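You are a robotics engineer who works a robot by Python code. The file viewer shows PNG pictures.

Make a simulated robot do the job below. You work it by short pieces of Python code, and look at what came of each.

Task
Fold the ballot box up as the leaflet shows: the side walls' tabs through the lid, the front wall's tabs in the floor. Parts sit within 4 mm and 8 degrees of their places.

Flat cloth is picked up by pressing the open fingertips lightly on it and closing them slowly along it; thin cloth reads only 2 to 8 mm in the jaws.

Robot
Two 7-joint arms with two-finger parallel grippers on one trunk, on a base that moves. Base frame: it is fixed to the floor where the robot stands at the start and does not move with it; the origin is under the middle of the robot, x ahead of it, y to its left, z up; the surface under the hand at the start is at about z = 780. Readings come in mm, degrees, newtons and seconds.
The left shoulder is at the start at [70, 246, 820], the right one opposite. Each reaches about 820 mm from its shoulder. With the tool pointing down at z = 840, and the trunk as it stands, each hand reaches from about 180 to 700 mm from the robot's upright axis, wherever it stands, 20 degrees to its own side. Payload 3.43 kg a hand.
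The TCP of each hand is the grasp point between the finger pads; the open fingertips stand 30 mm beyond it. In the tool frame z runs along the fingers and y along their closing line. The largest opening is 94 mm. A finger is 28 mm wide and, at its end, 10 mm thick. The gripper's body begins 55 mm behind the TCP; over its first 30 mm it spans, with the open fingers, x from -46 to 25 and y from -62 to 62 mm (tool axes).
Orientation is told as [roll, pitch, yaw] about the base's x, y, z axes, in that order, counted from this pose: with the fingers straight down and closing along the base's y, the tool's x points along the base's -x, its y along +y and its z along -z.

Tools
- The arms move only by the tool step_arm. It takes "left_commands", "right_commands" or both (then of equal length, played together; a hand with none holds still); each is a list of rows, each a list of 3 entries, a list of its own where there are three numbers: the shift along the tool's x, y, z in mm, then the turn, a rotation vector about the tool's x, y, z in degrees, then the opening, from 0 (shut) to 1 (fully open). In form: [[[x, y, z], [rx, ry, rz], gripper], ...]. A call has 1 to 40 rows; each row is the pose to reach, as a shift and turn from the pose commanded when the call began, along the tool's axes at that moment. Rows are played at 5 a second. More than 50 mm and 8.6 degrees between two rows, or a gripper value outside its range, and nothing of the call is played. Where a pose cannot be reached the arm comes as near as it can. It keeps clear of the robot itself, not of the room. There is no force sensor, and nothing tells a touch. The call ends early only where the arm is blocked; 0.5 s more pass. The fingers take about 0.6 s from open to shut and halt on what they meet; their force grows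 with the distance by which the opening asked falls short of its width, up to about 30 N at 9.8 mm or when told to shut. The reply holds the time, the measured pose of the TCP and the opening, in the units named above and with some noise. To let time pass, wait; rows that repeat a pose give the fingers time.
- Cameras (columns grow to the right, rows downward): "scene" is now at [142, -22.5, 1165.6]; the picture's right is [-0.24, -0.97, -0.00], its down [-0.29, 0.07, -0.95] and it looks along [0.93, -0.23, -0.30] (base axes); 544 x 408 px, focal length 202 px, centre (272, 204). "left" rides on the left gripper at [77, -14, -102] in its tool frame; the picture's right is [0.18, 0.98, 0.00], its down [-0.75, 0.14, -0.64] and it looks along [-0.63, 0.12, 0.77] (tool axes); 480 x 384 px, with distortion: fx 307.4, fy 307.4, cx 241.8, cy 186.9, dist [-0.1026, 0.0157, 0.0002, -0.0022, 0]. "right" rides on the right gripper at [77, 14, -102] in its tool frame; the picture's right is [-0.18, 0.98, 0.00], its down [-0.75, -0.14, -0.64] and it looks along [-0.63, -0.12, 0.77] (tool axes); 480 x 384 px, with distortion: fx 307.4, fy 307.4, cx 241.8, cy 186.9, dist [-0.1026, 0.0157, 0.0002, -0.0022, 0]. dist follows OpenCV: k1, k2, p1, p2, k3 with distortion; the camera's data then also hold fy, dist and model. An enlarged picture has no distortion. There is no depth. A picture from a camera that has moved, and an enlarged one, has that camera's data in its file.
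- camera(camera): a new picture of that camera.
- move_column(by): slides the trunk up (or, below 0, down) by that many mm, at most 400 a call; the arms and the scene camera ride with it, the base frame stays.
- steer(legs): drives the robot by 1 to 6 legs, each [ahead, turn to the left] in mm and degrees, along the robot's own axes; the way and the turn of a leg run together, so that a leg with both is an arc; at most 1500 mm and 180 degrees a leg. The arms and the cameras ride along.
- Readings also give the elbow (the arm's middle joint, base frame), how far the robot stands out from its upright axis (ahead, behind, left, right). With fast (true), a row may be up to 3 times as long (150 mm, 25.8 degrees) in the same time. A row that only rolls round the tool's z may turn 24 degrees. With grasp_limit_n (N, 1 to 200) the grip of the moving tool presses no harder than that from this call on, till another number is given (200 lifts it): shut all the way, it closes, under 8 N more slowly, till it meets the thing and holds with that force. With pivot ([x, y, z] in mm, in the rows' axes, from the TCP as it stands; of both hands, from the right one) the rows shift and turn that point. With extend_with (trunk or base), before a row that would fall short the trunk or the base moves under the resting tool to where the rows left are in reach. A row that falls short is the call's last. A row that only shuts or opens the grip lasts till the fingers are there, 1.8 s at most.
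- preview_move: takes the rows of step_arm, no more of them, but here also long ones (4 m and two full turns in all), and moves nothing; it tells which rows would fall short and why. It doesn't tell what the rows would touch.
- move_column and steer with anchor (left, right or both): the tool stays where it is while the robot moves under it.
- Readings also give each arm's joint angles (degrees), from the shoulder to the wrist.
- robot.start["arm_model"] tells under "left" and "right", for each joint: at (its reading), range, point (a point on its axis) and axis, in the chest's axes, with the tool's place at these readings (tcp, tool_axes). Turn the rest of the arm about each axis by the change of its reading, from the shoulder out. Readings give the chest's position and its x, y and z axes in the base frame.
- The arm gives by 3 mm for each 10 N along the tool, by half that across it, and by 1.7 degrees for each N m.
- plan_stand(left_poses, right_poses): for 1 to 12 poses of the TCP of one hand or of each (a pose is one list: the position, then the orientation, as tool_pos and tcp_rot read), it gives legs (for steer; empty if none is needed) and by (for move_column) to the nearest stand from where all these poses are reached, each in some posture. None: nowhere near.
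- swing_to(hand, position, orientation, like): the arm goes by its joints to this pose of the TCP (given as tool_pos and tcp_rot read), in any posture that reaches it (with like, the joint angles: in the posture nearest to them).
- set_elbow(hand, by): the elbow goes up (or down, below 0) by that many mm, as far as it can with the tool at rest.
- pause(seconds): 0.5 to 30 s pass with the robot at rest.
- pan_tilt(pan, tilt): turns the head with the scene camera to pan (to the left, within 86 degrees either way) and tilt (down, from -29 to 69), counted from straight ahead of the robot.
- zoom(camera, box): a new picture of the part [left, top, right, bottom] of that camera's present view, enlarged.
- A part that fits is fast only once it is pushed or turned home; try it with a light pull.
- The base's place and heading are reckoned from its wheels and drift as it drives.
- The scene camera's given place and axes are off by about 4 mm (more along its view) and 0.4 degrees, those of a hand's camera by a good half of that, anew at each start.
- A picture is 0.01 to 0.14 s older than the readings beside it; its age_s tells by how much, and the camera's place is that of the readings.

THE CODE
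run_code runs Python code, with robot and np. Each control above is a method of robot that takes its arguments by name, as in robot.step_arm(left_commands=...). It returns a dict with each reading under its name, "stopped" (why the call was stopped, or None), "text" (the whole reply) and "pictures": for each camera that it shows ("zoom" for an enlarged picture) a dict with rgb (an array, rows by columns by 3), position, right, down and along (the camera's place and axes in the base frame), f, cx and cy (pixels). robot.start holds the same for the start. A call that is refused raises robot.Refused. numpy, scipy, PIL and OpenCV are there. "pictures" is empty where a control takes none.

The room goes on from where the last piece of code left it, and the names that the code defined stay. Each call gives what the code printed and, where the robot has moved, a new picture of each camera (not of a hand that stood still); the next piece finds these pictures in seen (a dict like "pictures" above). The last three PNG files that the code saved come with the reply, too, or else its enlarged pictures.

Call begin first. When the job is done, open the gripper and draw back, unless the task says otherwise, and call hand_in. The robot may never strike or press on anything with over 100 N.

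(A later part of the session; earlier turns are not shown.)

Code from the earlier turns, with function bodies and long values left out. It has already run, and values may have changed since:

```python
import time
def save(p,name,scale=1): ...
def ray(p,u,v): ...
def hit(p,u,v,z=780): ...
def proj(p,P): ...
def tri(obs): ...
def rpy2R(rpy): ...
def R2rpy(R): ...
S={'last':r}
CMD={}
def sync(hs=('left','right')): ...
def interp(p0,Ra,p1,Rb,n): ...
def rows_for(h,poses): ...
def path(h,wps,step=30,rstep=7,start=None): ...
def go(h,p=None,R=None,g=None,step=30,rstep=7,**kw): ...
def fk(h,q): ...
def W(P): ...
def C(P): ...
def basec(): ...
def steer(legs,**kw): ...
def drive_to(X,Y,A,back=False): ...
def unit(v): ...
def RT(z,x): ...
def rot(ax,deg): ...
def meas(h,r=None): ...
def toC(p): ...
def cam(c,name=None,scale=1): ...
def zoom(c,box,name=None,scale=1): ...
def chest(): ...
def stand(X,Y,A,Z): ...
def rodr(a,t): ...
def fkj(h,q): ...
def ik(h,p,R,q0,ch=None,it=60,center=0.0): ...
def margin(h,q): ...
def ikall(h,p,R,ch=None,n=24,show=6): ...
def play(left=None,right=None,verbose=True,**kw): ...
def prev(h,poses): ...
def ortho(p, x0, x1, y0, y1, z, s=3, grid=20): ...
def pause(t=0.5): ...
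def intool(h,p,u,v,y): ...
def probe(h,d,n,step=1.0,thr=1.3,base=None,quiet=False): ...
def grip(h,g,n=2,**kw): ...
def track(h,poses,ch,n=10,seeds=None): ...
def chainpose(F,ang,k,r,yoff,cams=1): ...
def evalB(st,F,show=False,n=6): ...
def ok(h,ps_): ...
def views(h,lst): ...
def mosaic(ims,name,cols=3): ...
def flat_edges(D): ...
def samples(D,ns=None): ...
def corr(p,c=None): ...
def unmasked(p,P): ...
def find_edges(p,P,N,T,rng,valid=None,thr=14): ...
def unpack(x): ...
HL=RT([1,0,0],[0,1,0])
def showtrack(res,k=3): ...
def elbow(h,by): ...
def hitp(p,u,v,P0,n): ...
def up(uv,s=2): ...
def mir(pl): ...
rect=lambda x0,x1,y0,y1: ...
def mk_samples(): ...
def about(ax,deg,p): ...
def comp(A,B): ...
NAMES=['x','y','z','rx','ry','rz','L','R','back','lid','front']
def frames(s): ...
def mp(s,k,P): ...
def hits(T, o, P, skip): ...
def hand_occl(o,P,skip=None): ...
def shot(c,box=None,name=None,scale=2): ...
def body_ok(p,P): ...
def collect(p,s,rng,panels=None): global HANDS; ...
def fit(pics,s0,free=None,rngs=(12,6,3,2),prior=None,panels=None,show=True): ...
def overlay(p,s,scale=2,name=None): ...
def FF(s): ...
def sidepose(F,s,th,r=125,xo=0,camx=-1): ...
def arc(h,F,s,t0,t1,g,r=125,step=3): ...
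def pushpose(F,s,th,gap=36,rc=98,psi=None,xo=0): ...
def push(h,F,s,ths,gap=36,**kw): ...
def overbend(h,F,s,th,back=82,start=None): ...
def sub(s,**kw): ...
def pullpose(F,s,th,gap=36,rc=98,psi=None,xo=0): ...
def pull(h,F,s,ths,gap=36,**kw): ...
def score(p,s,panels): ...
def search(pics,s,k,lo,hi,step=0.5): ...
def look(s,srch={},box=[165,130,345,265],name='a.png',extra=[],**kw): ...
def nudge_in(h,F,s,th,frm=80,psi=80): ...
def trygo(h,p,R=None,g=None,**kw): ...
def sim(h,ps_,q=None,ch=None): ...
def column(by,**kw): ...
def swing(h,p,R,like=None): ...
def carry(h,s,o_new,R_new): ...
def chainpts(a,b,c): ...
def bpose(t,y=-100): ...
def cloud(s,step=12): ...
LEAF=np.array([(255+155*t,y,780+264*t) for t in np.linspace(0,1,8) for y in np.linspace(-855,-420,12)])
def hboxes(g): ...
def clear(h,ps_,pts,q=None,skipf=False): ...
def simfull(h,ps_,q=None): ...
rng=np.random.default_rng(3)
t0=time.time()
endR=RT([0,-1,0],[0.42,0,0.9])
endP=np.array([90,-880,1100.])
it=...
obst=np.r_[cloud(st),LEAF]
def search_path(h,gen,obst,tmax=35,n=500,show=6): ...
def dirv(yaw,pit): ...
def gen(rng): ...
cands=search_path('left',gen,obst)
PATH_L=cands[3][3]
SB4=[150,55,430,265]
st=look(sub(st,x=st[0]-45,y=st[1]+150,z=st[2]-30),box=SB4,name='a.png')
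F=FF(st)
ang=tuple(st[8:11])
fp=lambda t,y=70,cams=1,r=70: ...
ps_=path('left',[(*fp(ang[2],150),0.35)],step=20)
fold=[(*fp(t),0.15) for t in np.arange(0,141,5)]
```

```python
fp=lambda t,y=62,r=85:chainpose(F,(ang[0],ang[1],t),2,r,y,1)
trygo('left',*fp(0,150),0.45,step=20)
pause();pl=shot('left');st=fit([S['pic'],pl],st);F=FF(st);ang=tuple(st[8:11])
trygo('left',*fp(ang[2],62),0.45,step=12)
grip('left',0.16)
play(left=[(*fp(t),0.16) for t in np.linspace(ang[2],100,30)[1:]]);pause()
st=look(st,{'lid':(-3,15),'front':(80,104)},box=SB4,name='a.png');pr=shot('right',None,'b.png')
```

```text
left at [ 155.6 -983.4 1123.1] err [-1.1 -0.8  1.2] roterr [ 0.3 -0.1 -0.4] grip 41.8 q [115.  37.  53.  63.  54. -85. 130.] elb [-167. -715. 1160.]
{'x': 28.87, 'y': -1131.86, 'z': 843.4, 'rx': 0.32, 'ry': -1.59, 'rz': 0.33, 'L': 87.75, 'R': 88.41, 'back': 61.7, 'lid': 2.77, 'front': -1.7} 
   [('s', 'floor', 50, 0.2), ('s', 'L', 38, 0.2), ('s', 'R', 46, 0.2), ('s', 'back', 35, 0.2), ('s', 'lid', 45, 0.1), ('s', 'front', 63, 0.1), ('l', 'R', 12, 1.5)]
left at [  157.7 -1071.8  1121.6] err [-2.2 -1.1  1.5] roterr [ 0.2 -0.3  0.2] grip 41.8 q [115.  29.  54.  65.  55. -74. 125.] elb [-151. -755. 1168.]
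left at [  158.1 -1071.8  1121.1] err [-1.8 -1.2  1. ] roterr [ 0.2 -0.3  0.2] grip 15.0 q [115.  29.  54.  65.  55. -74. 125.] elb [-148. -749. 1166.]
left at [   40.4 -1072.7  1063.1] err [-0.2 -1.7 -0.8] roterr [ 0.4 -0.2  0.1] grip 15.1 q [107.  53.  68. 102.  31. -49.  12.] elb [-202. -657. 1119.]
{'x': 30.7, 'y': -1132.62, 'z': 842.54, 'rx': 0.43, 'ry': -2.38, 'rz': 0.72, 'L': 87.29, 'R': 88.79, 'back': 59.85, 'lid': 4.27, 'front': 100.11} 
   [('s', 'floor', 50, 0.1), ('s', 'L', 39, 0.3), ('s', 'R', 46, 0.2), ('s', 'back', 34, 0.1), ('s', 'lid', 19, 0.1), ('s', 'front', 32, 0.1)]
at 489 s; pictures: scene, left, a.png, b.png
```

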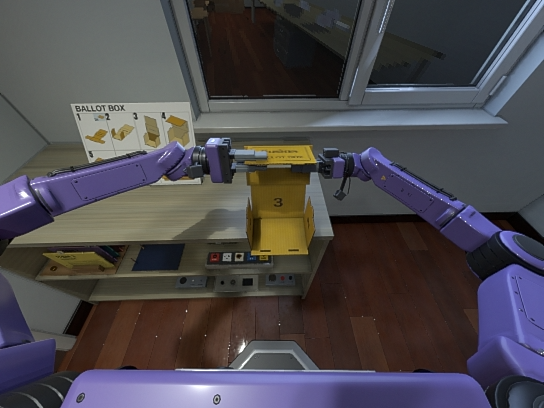

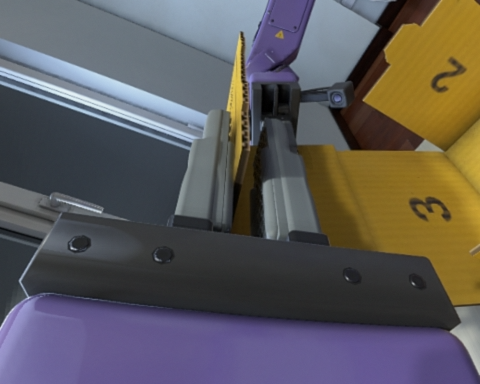

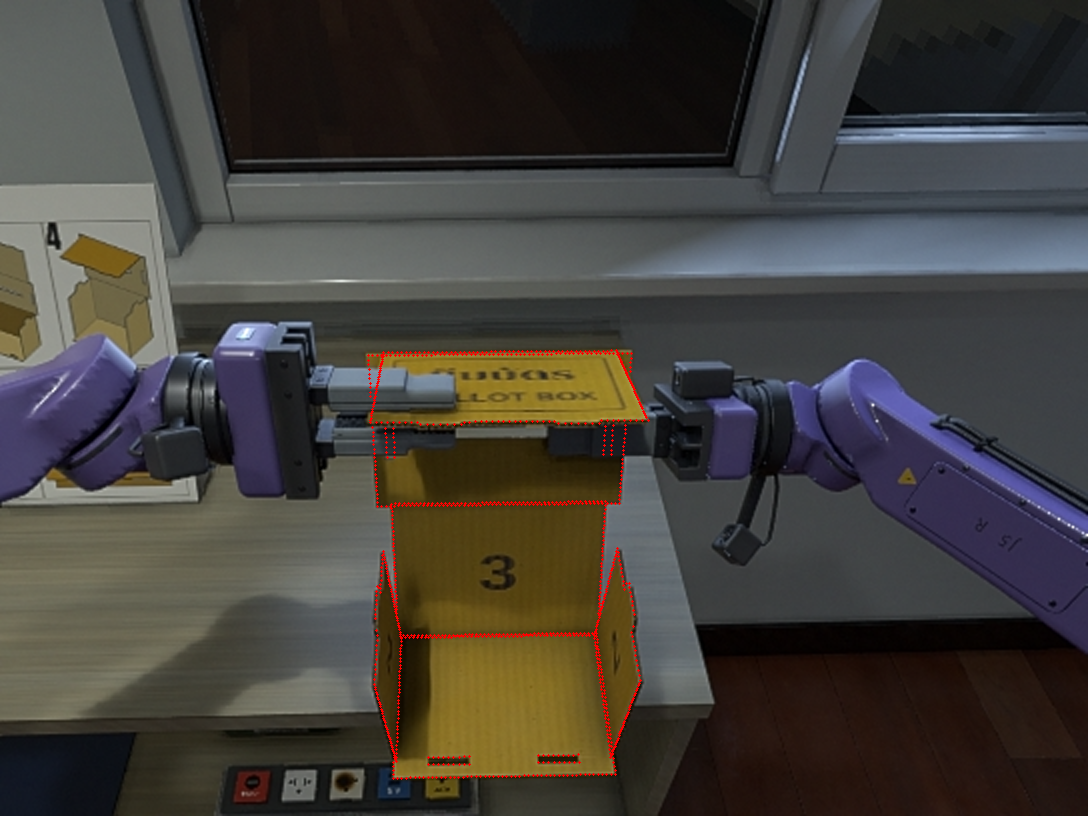

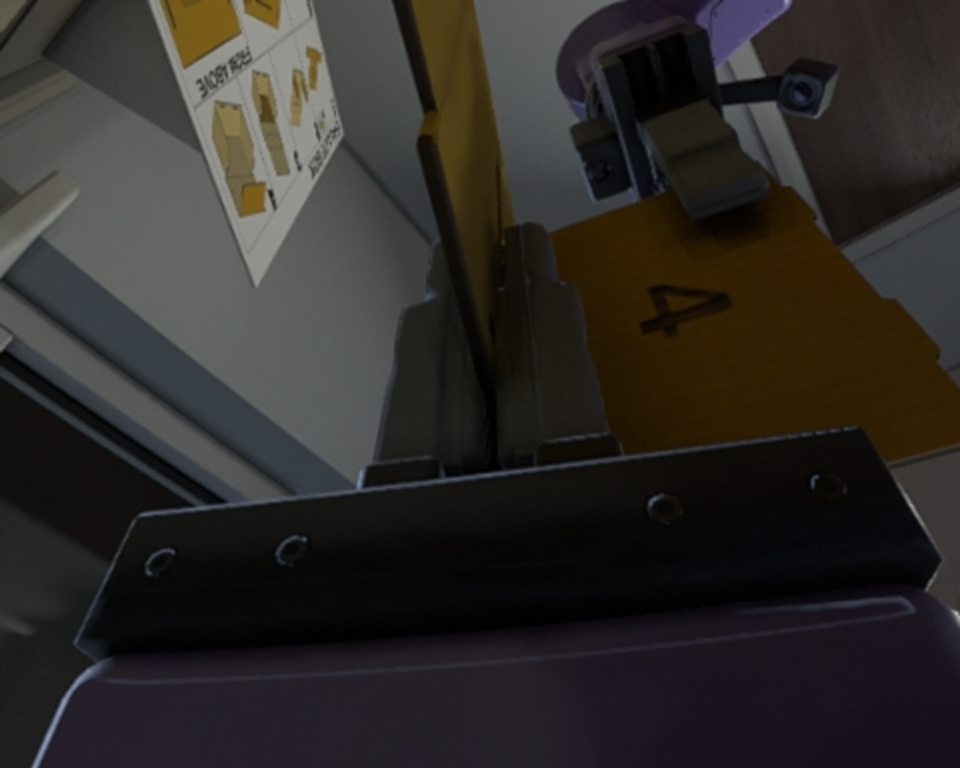

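```python
play(left=[(*fp(t),0.16) for t in np.linspace(100,132,12)[1:]]);pause(2)
st=look(st,{'lid':(-3,15),'front':(120,138)},box=SB4,name='b.png')
play(left=[(*fp(t),0.16) for t in np.linspace(132,104,10)[1:]]);grip('left',0.55)
play(left=[(*fp(t),0.55) for t in np.linspace(104,93,5)[1:]]);pause()
st=look(st,{'lid':(-3,15),'front':(78,108)},box=SB4,name='a.png');pr=shot('right')
print(search([pr],st,'front',80,110)[10]);fit([S['pic'],pr],st)
```

```text
left at [   43.5 -1071.6  1017.6] err [ 1.2 -0.9  0.5] roterr [ 0.2 -0.2  0. ] grip 15.2 q [ 96.  53.  74. 101.  26. -49. -22.] elb [-198. -657. 1086.]
{'x': 31.73, 'y': -1133.07, 'z': 839.83, 'rx': -0.12, 'ry': -1.69, 'rz': 0.18, 'L': 87.34, 'R': 88.33, 'back': 60.06, 'lid': 10.46, 'front': 126.56} 
   [('s', 'floor', 50, 0.1), ('s', 'L', 40, 0.2), ('s', 'R', 46, 0.2), ('s', 'back', 33, 0.2), ('s', 'lid', 12, 0.2), ('s', 'front', 8, 0.2)]
left at [   39.5 -1073.5  1056.7] err [ 0.1 -2.5 -1.4] roterr [ 0.3 -0.2 -0.2] grip 14.7 q [106.  52.  69. 102.  31. -50.   8.] elb [-206. -658. 1115.]
left at [   39.2 -1073.5  1056.5] err [-0.2 -2.5 -1.6] roterr [ 0.3 -0.2 -0.2] grip 52.1 q [106.  53.  69. 102.  31. -50.   8.] elb [-206. -658. 1115.]
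left at [   43.9 -1073.   1073.1] err [ 0.2 -1.9 -0.7] roterr [ 0.1 -0.3 -0.2] grip 52.1 q [109.  52.  67. 101.  34. -50.  20.] elb [-204. -660. 1128.]
{'x': 29.97, 'y': -1131.86, 'z': 843.05, 'rx': 0.18, 'ry': -1.52, 'rz': -0.04, 'L': 87.66, 'R': 88.41, 'back': 59.81, 'lid': 7.97, 'front': 92.02} 
   [('s', 'floor', 50, 0.1), ('s', 'L', 39, 0.3), ('s', 'R', 46, 0.2), ('s', 'back', 34, 0.1), ('s', 'lid', 22, 0.2), ('s', 'front', 34, 0.1)]
89.0
{'x': 28.55, 'y': -1131.21, 'z': 847.79, 'rx': 0.58, 'ry': -2.38, 'rz': 0.08, 'L': 87.95, 'R': 89.01, 'back': 62.35, 'lid': -2.85, 'front': 102.08} 
   [('s', 'floor', 50, 0.1), ('s', 'L', 38, 0.4), ('s', 'R', 45, 0.2), ('s', 'back', 34, 0.7), ('s', 'lid', 22, 0.6), ('s', 'front', 33, 0.1), ('r', 'back', 2, 0.2), ('r', 'lid', 1, 0.1), ('r', 'front', 28, 0.3)]
at 498 s; pictures: scene, left, b.png, a.png
```

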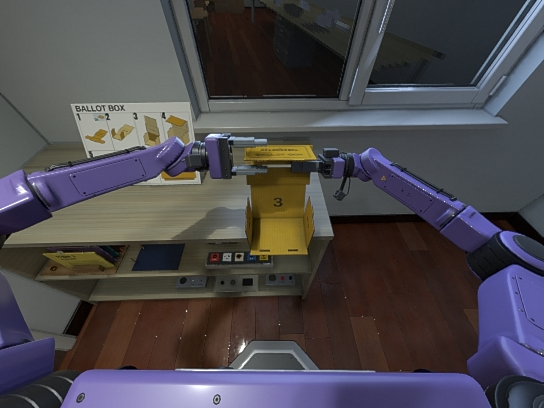

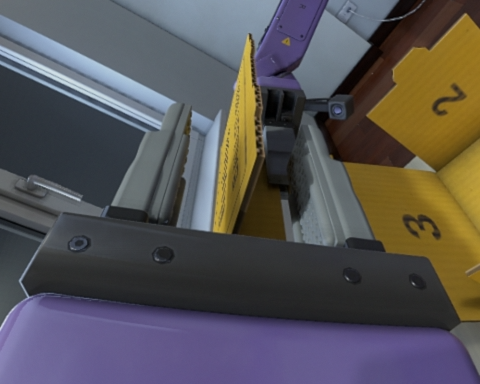

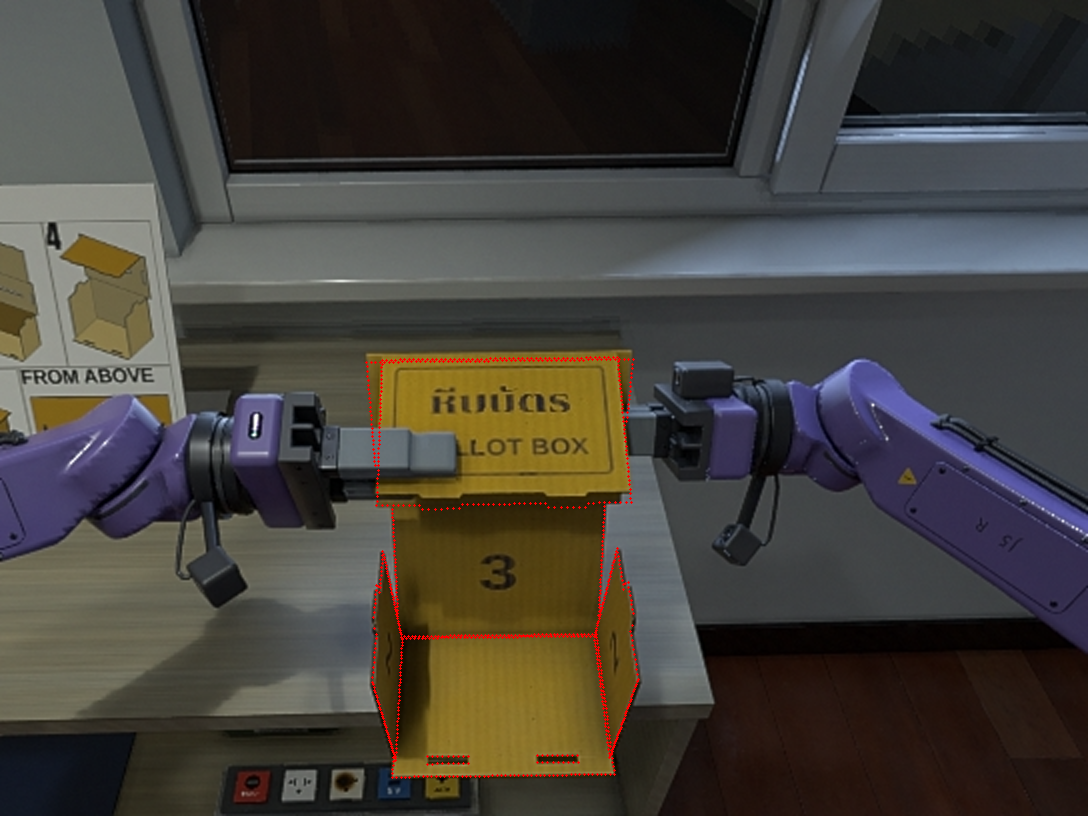

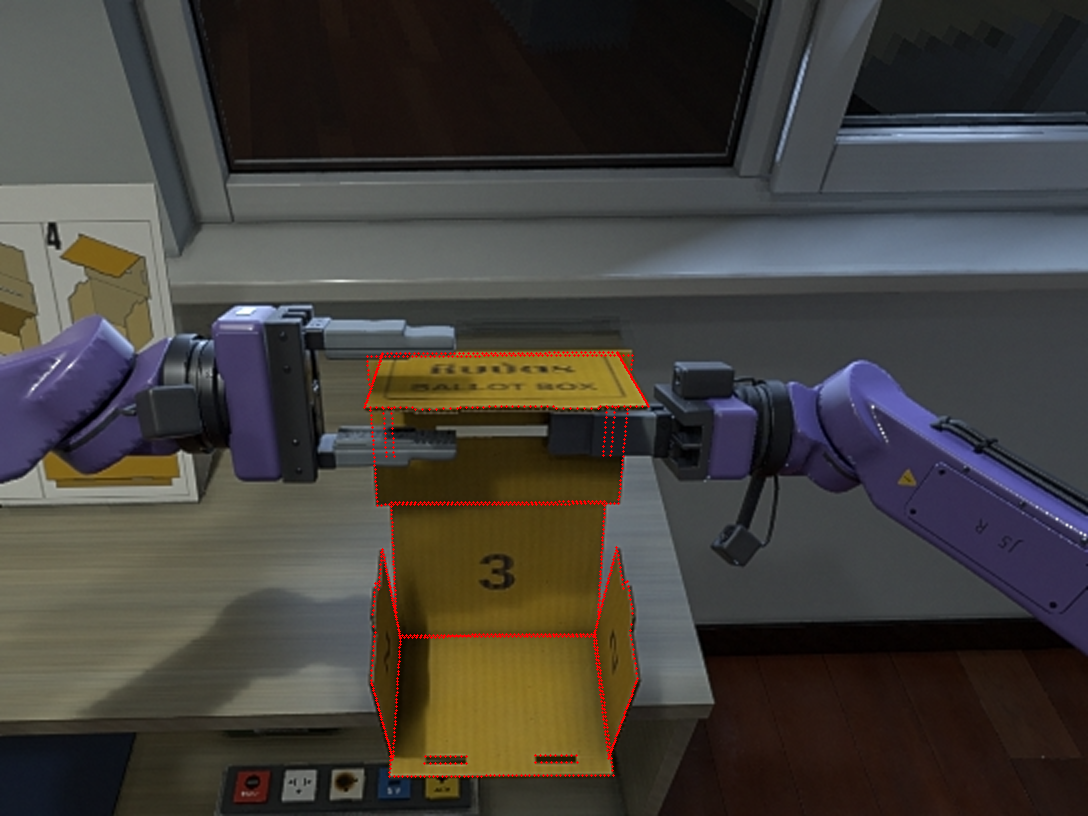

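```python
trygo('left',*fp(93,150),0.55,step=15)
trygo('left',[40,-900,1080],RT([0,-1,0.05],[-0.25,0,1]),1)
pause();pl=shot('left',[110,0,370,208]);p=shot('scene',SB4)
s_=sub(st,back=61,lid=4,front=95)
s_=fit([p,pl],s_,rngs=(14,8,4,2));overlay(pl,s_,name='a.png');overlay(p,s_,name='b.png');
```

```text
left at [  43.  -983.9 1073. ] err [-0.2 -0.8 -1.3] roterr [ 0.1 -0.3 -0.1] grip 52.1 q [113.  62.  63. 100.  32. -64.  28.] elb [-246. -624. 1120.]
left at [  39.3 -901.6 1077.9] err [-0.7 -1.6 -2.1] roterr [ 0.3 -0.4 -0. ] grip 93.4 q [118.  69.  55.  95.  38. -80.  88.] elb [-272. -608. 1119.]
{'x': 29.73, 'y': -1131.99, 'z': 846.93, 'rx': 0.0, 'ry': -1.85, 'rz': 0.0, 'L': 88.27, 'R': 88.52, 'back': 62.9, 'lid': -1.13, 'front': 98.45} 
   [('s', 'floor', 50, 0.9), ('s', 'L', 37, 0.1), ('s', 'R', 42, 0.2), ('s', 'back', 35, 0.6), ('s', 'lid', 38, 0.2), ('s', 'front', 10, 0.9), ('l', 'L', 7, 0.6), ('l', 'R', 47, 0.4), ('l', 'back', 23, 0.2), ('l', 'lid', 32, 0.4), ('l', 'front', 60, 0.1)]
at 503 s; pictures: scene, left, a.png, b.png
```

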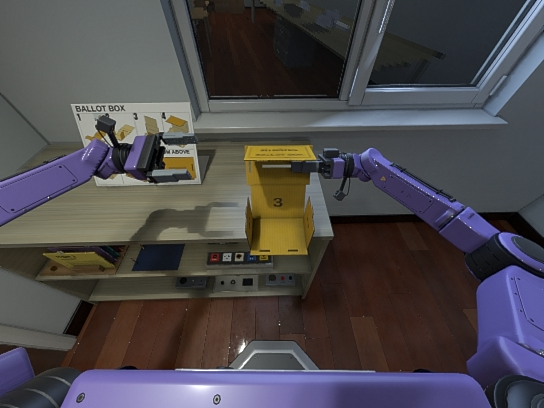

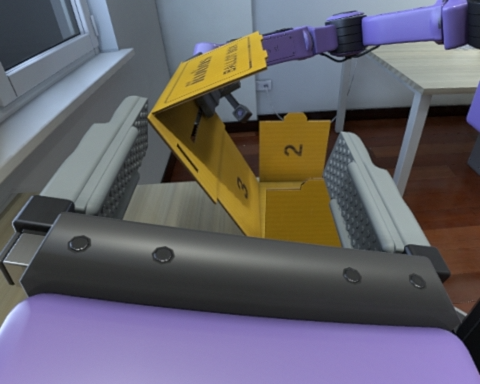

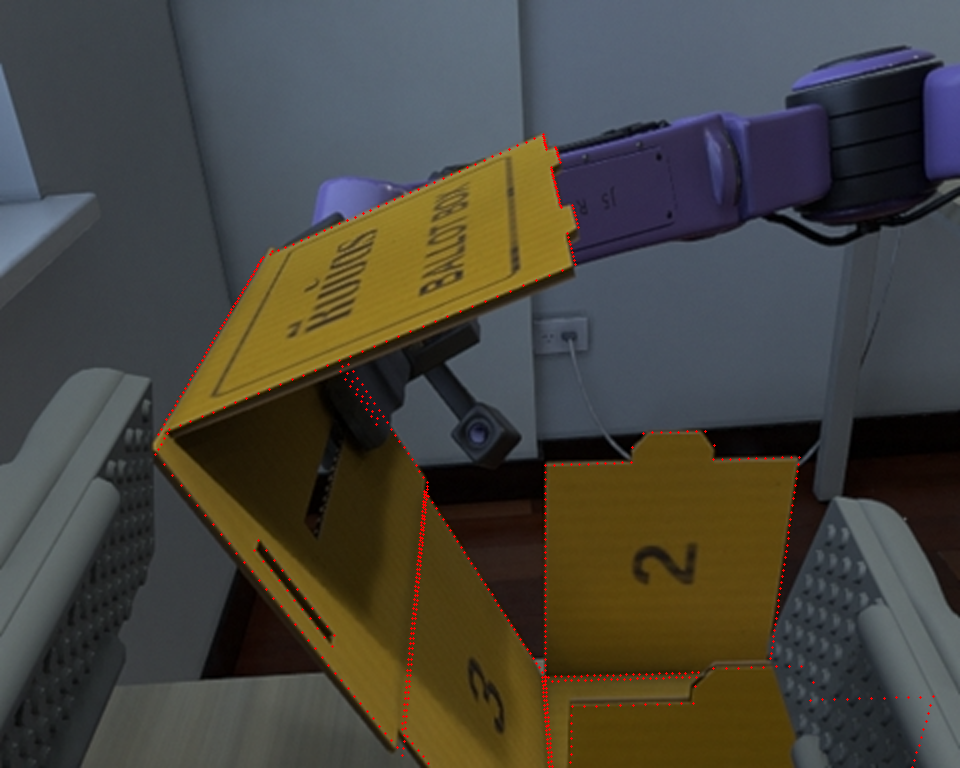

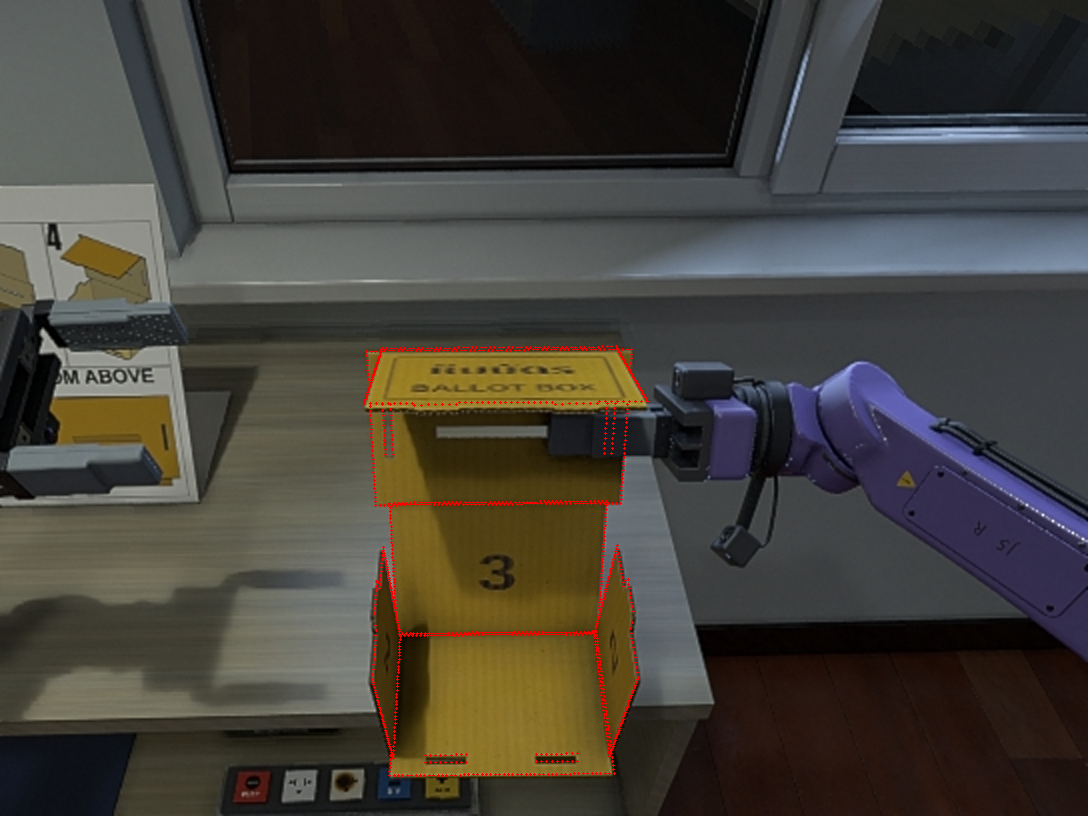

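```python
st=s_.copy();F=FF(st);obst=np.r_[cloud(st),LEAF]
P,R=pushpose(F,1,80,psi=65,xo=-28)
ps_=path('left',[([-20,-900,1060],RT([0,-0.85,-0.5],[-1,0,0]),36/94),(P+[0,25,60],R,36/94),(P+[0,0,35],R,36/94)],step=20)
print(sim('left',ps_),clear('left',ps_,obst),ok('left',ps_))
ps2=[(*pushpose(F,1,t,psi=65,xo=-28),36/94) for t in (80,85,90,92)]
print(clear('left',ps2,obst,skipf=True))
```

```text
('m24 e0.000 jump5', array([137.,  47.,  59., 120., -31., -69.,  77.]), array([-238., -674., 1219.])) ('obj', (17, 20, 1), 'counter', (193, 20, 1)) (True, 'every row is in reach')
('obj', (31, 3, 2), 'counter', (159, 0, 1))
at 503 s; pictures: scene
```

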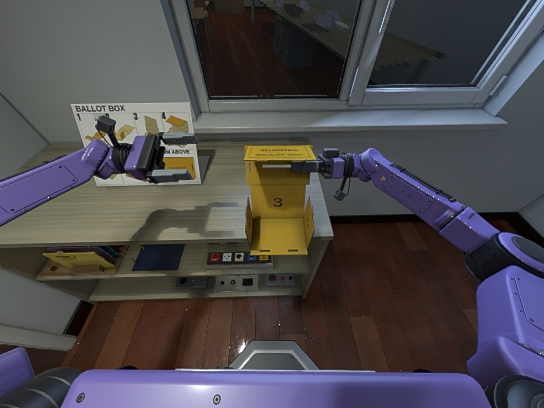

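```python
def tippose(F,s,yy,psi=55,xo=-28,zc=98):
    # tip corner of the shut fingers at distance yy from the centre line
    o,R=F;u=lambda t:np.array([0,s*np.cos(np.radians(t)),np.sin(np.radians(t))])
    c=np.array([-54.5+xo,s*yy,zc]);tcp=c+30*u(psi)+9*u(psi-90)
    return o+R@tcp,R@RT(-u(psi),[-1,0,0])
P,R=tippose(F,1,110)
ps_=path('left',[([-20,-900,1060],RT([0,-0.85,-0.5],[-1,0,0]),0),(P,R,0)],step=20)
print(clear('left',ps_,obst),ok('left',ps_));play(left=ps_)
pause()
BZ=[232,172,332,247+12];BZ=[225,175,335,258]
st=look(st,box=BZ,name='a.png',free=['x','y','z','rz','L','R','back'],panels=['floor','L','R','back'])
def touch(h,F,s,yy,out=100,**kw):
    play(**{h:[(*tippose(F,s,v,**kw),0) for v in (out-5,yy+6,yy+3,yy+1.5,yy+.5,yy,yy,yy)]},verbose=False)
    play(**{h:[(*tippose(F,s,v,**kw),0) for v in (yy+4,out-5,out)]},verbose=False);pause()
for yy in (84,82.5):
    touch('left',F,1,yy);st=look(st,box=BZ,name=None,free=['x','y','z','rz','L','R','back'],panels=['floor','L','R','back'],show=False);print(yy,st[6:8].round(2).tolist())
    if st[6]>89.3: break
```

```text
('obj', (20, 19, 0), 'counter', (153, 19, 1)) (True, 'every row is in reach')
left at [ -56.4 -997.4  961.8] err [0.1 0.1 0.2] roterr [ 0.1 -0.2  0.1] grip 0.0 q [132.  61.  53. 126. -36. -60.  64.] elb [-268. -625. 1166.]
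{'x': 30.6, 'y': -1132.23, 'z': 842.13, 'rx': 0.04, 'ry': -2.21, 'rz': -0.02, 'L': 88.19, 'R': 88.45, 'back': 63.13, 'lid': -1.13, 'front': 98.45} 
   [('s', 'floor', 50, 0.3), ('s', 'L', 42, 0.3), ('s', 'R', 45, 0.1), ('s', 'back', 35, 0.0)]
84 [88.52, 88.57]
82.5 [89.03, 88.36]
at 515 s; pictures: scene, left, a.png, z.png
```

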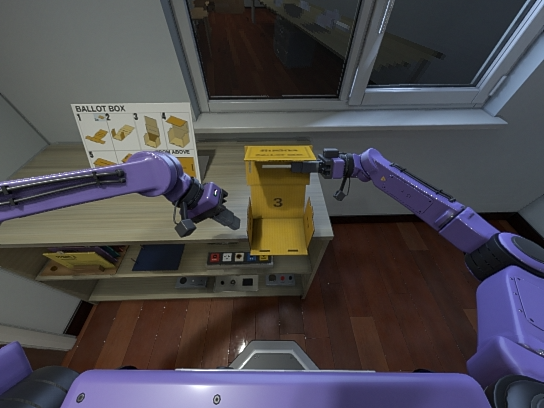

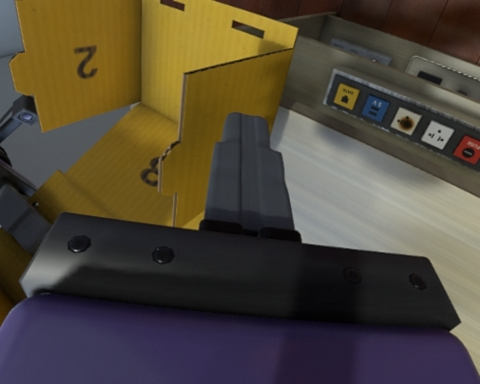

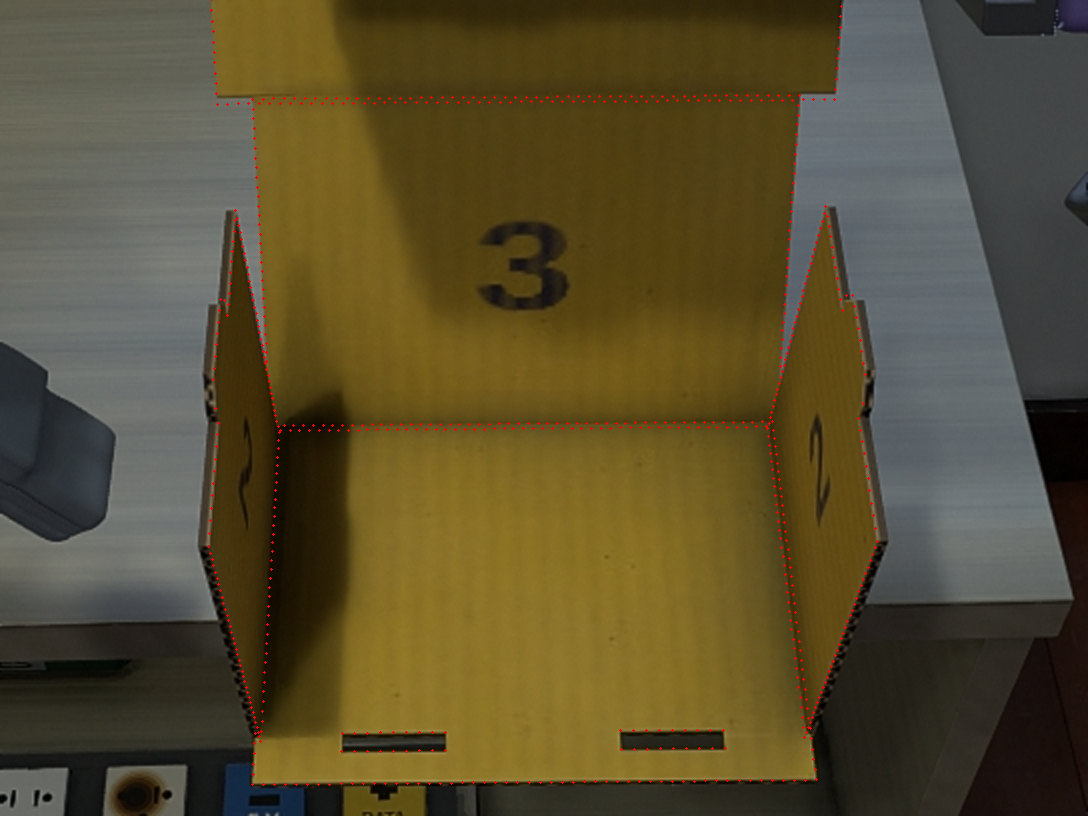

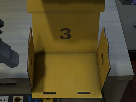

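```python
touch('left',F,1,80.8,out=110)
pa=shot('scene',BZ,'z.png',0.25);pb=shot('scene',[215,135,385,263],'z.png',0.25);pl=shot('left')
s1=fit([pa],st,free=['x','y','z','rz','L','R','back'],panels=['floor','L','R','back'],rngs=(6,3,2))
s2=fit([pa,pb],s1,rngs=(4,2),free=NAMES[:10],panels=['floor','L','R','back','lid'])
s3=fit([pa,pb,pl],s2,rngs=(6,4,2),free=NAMES[:10],panels=['floor','L','R','back','lid'])
overlay(pb,s2,name='a.png');overlay(pl,s3,name='b.png');
```

```text
{'x': 29.35, 'y': -1131.21, 'z': 839.14, 'rx': 1.15, 'ry': 0.47, 'rz': 0.4, 'L': 90.47, 'R': 88.26, 'back': 66.57, 'lid': -1.13, 'front': 98.45} 
   [('s', 'floor', 50, 0.3), ('s', 'L', 17, 0.7), ('s', 'R', 39, 0.3), ('s', 'back', 23, 0.5)]
{'x': 30.51, 'y': -1132.28, 'z': 842.4, 'rx': -0.08, 'ry': -2.3, 'rz': -0.13, 'L': 91.48, 'R': 88.36, 'back': 62.59, 'lid': -0.52, 'front': 98.45} 
   [('s', 'floor', 50, 0.4), ('s', 'L', 31, 0.3), ('s', 'R', 46, 0.2), ('s', 'back', 25, 0.1), ('s', 'lid', 10, 0.2), ('s', 'floor', 50, 0.2), ('s', 'L', 28, 0.3), ('s', 'R', 46, 0.1), ('s', 'back', 25, 0.3), ('s', 'lid', 36, 0.2)]
{'x': 30.1, 'y': -1132.59, 'z': 844.11, 'rx': -0.43, 'ry': -2.61, 'rz': -0.38, 'L': 91.94, 'R': 88.27, 'back': 62.36, 'lid': -2.37, 'front': 98.45} 
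   [('s', 'floor', 50, 0.4), ('s', 'L', 32, 0.4), ('s', 'R', 45, 0.2), ('s', 'back', 25, 0.4), ('s', 'lid', 12, 0.2), ('s', 'floor', 50, 0.2), ('s', 'L', 29, 0.2), ('s', 'R', 45, 0.2), ('s', 'back', 25, 0.6), ('s', 'lid', 38, 0.2), ('l', 'floor', 20, 0.8), ('l', 'L', 17, 0.2), ('l', 'R', 30, 0.4), ('l', 'back', 20, 0.2), ('l', 'lid', 8, 0.6)]
at 518 s; pictures: scene, left, z.png, a.png, b.png
```

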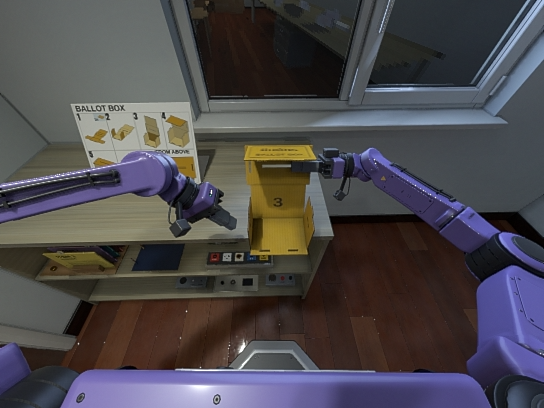

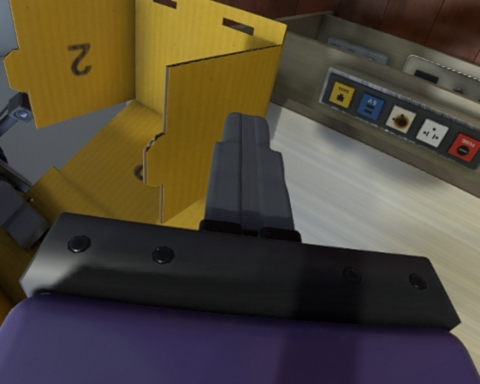

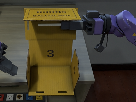

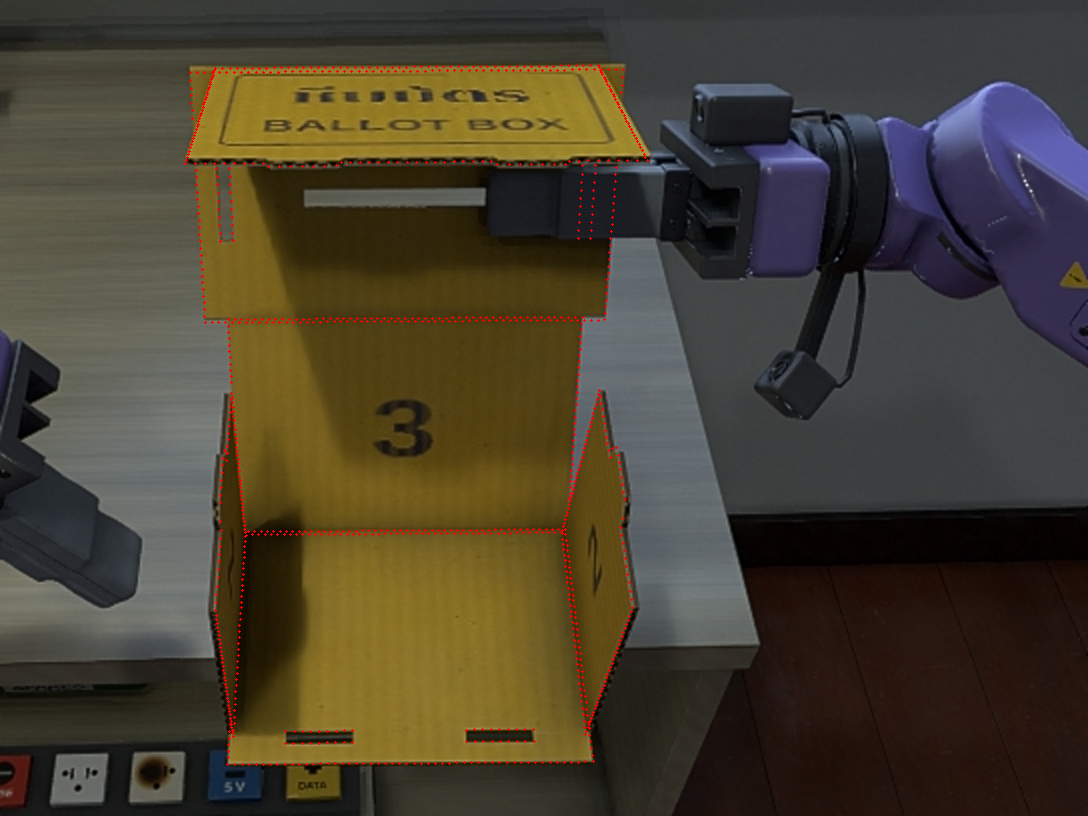

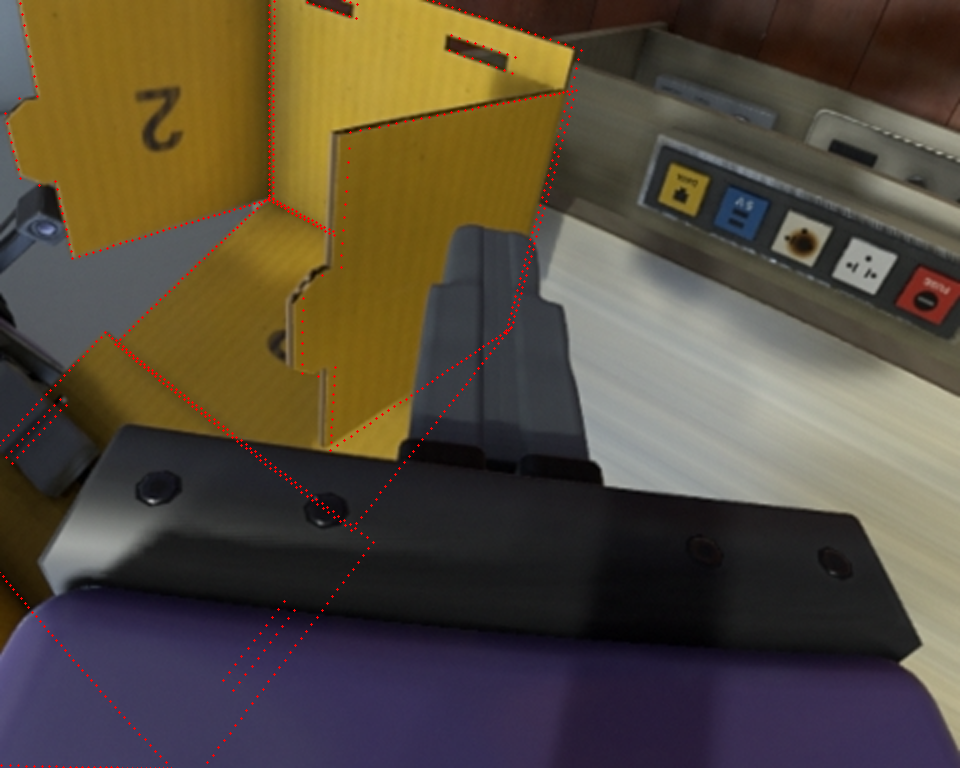

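```python
st=s2.copy()
def astride(F,s,yc,psi=80,xo=-28,zc=110,up_=0):
    o,R=F;u=np.array([0,s*np.cos(np.radians(psi)),np.sin(np.radians(psi))])
    return o+R@(np.array([-54.5+xo,s*yc,zc+up_])+14*u),R@RT(-u,[-1,0,0])
def wallm(s,k,box,lo=85,hi=95):
    p=shot('scene',box);save(p,'z.png',0.25);S['pic']=p
    o='R' if k=='L' else 'L'
    s=fit([p],s,free=['x','y','z','rz'],panels=['floor',o,'back'],rngs=(5,3),show=False)
    s=search([p],s,k,lo,hi,0.25)
    return fit([p],s,free=['x','y','z','rz','L','R'],panels=['floor','L','R','back'],rngs=(3,2),show=False)
def jaw_true(h,s,k,box,target,direction,gap0=50,tol=0.15,nmax=12):
    i=NAMES.index(k);gap=gap0;prev_=s[i]
    for it in range(nmax):
        s=wallm(s,k,box);rem=(target-s[i])*direction
        print('  gap %.1f (%.1f)'%(gap,S['last'][h+'_grip_width']),s[6:8].round(2).tolist())
        if rem<tol: break
        gap-=float(np.clip(2*rem*1.92*0.8,0.5,6))
        p,R=CMD[h];play(**{h:[(p,R,gap/94)]*3},verbose=False)
    p,R=CMD[h];play(**{h:[(p,R,(gap0+10)/94)]*3},verbose=False);pause()
    s=wallm(s,k,box);print('final',s[6:8].round(2).tolist());return s
F=FF(st);obst=np.r_[cloud(st),LEAF]
ps_=path('left',[(CMD['left'][0]+[0,0,50],None,0),(*astride(F,1,96,up_=45),50/94),(*astride(F,1,96),50/94)],step=12)
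print(clear('left',ps_,obst),ok('left',ps_));play(left=ps_);pause()
st=jaw_true('left',st,'L',BZ,90.1,-1)
overlay(S['pic'],st,name='a.png');
```

```text
('obj', (3, 12, 0), 'counter', (152, 12, 1)) (True, 'every row is in reach')
left at [  -57.4 -1032.8   961.7] err [-0.7  0.6 -0.9] roterr [ 0.4 -0.2 -0.1] grip 49.9 q [138.  36.  53. 119. -36. -71.  84.] elb [-218. -719. 1246.]
  gap 50.0 (49.9) [91.42, 88.4]
  gap 46.0 (46.0) [91.37, 88.4]
  gap 42.0 (42.1) [90.37, 88.38]
  gap 41.2 (42.1) [90.37, 88.39]
  gap 40.4 (40.3) [90.09, 88.4]
final [90.2, 88.39]
at 526 s; pictures: scene, left, z.png, a.png
```

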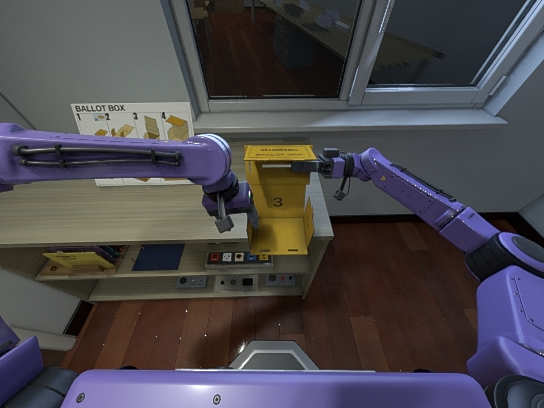

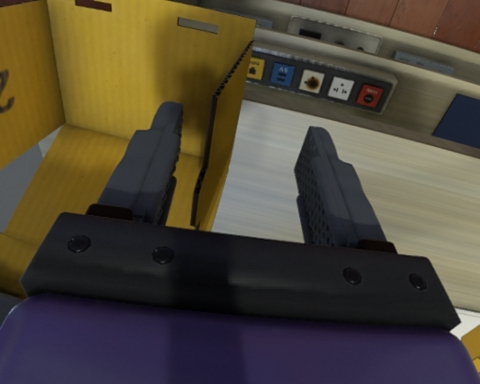

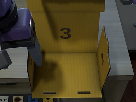

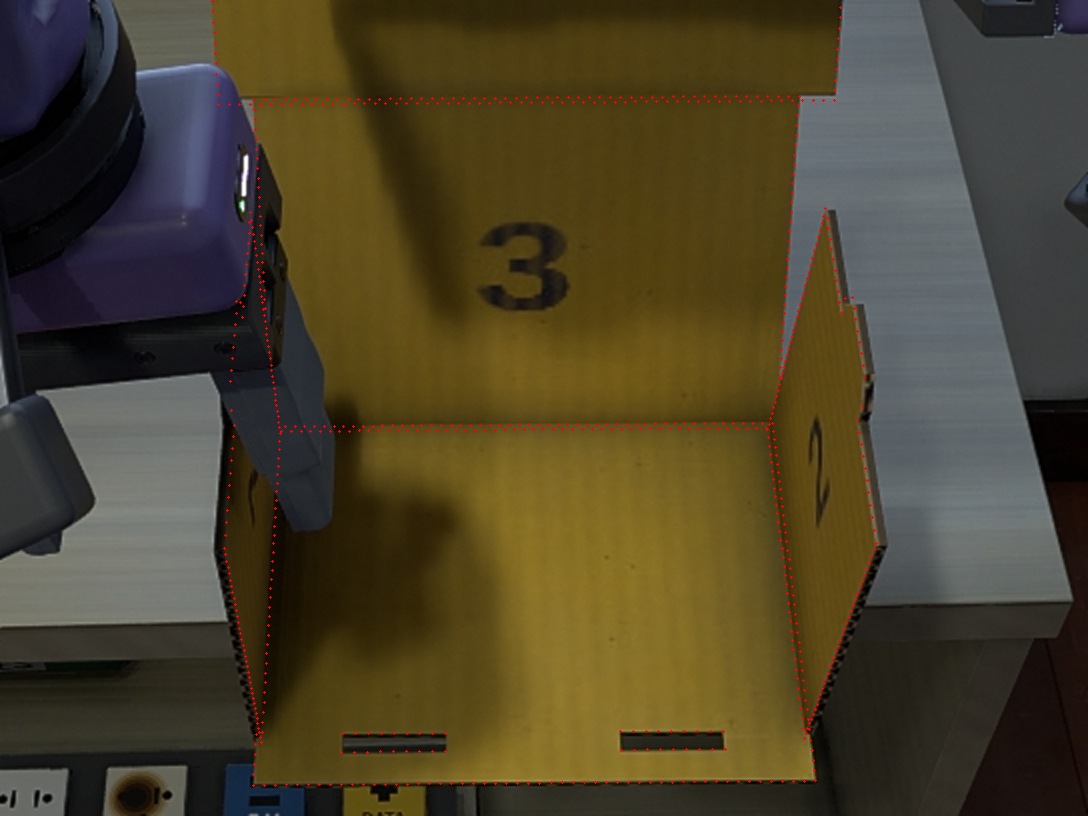

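```python
trygo('left',*astride(F,1,86),60/94,step=5)
trygo('left',*astride(F,1,86,up_=45),step=12)
trygo('left',[-30,-920,1060],RT([0,-0.85,-0.5],[-1,0,0]),0.4)
trygo('right',CMD['right'][0]+[45,-150,30],step=10)
st=sub(st,x=st[0]+45,y=st[1]-150,z=st[2]+30);obst=np.r_[cloud(st),LEAF]
ps_=path('left',[(endP,endR,0.4)]);print(clear('left',ps_,obst),ok('left',ps_));play(left=ps_)
back=PATH_L[::-1][1:-2]
print(len(back),sim('left',back),clear('left',back,obst),ok('left',back),back[-1][0])
```

```text
left at [  -57.  -1043.5   960.3] err [-0.3  0.  -2.4] roterr [ 0.4 -0.2 -0.1] grip 60.5 q [138.  34.  54. 118. -35. -71.  85.] elb [-214. -730. 1253.]
left at [  -58.6 -1045.   1007.5] err [-0.1 -1.6 -0.1] roterr [ 0.4 -0.2  0. ] grip 60.5 q [142.  34.  57. 116. -28. -78.  85.] elb [-229. -726. 1262.]
left at [ -31.8 -922.7 1061.2] err [-1.8 -2.7  1.2] roterr [ 0.4 -0.5  0.1] grip 37.3 q [132.  78.  58. 114.  -6. -74.  46.] elb [-318. -593. 1119.]
right at [  146.9 -1347.1  1027.1] err [-0.7  2.3 -0.5] roterr [-0.2 -0.1 -0.1] grip 6.8 q [  78.   45.  105.   54.   20. -101.  -33.] elb [ -187. -1549.  1032.]
('obj', (236, 14, 2), 'counter', (236, 0, 1)) (True, 'every row is in reach')
left at [  90.1 -882.  1100.5] err [ 0.1 -2.   0.5] roterr [ 0.4 -0.3  0. ] grip 37.3 q [122.  58.  49.  79.  48. -90. 132.] elb [-241. -636. 1144.]
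34 ('m13 e0.000 jump9', array([ 41.,  29.,  89., 131., -94., 124., 129.]), array([-224., -757.,  865.])) ('obj', (78, 29, 2), 'counter', (83, 33, 0)) (True, 'every row is in reach') [  -70. -1090.   890.]
at 538 s; pictures: scene, right, left
```

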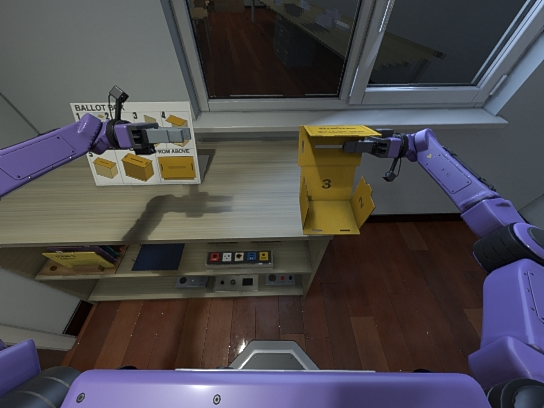

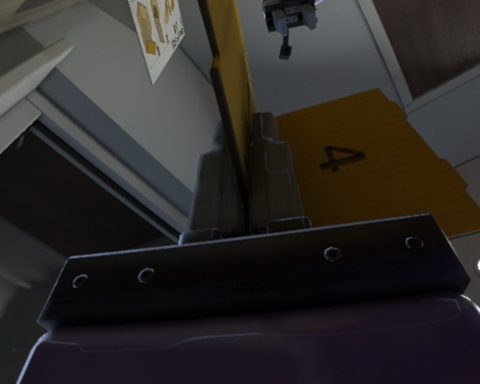

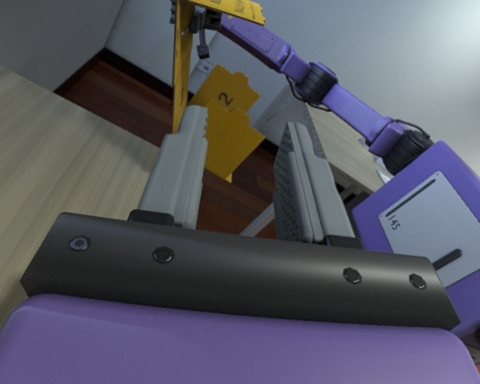

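```python
play(left=back)
trygo('left',[-100,-1125,781.5],HL,0.45,step=15)
st=look(st,box=[270,105,430,245],name='z.png',free=NAMES[:6]+['back'],panels=['floor','L','R','back'])
P,R=carry('right',st,[66,-1125,800],np.eye(3))
trygo('right',P,R,step=8,rstep=2)
pause();SB5=[195,135,365,263]
st=look(sub(st,x=66,y=-1125,z=800,rx=0,ry=0,rz=0),box=SB5)
```

```text
left at [  -68.9 -1092.4   888.2] err [ 1.1 -2.4 -1.8] roterr [0.2 0.  0. ] grip 37.3 q [ 42.  28.  87. 130. -94. 125. 129.] elb [-219. -757.  872.]
left at [  -99.4 -1126.3   779.7] err [ 0.6 -1.3 -1.8] roterr [ 0.3 -0.2 -0. ] grip 42.1 q [  35.   20.   78.  111. -103.  126.  141.] elb [-241. -800.  839.]
{'x': 75.82, 'y': -1280.61, 'z': 871.16, 'rx': -0.01, 'ry': -2.69, 'rz': 0.01, 'L': 90.2, 'R': 88.39, 'back': 62.53, 'lid': -0.52, 'front': 98.45} 
   [('s', 'floor', 50, 0.2), ('s', 'L', 30, 0.1), ('s', 'R', 49, 0.1), ('s', 'back', 39, 0.1)]
right at [  144.6 -1191.2   953. ] err [-0.5  2.6  0.2] roterr [-0.4 -0.3  0.2] grip 6.8 q [ 71.  34. 103.  62.  10. -76. -47.] elb [ -169. -1502.   996.]
{'x': 64.96, 'y': -1126.38, 'z': 803.49, 'rx': -0.05, 'ry': -0.32, 'rz': 0.28, 'L': 90.07, 'R': 88.69, 'back': 60.65, 'lid': 2.73, 'front': 96.13} 
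   [('s', 'floor', 50, 0.2), ('s', 'L', 31, 0.2), ('s', 'R', 45, 0.1), ('s', 'back', 31, 0.1), ('s', 'lid', 40, 0.2), ('s', 'front', 31, 0.1)]
at 553 s; pictures: scene, right, left, z.png, a.png
```

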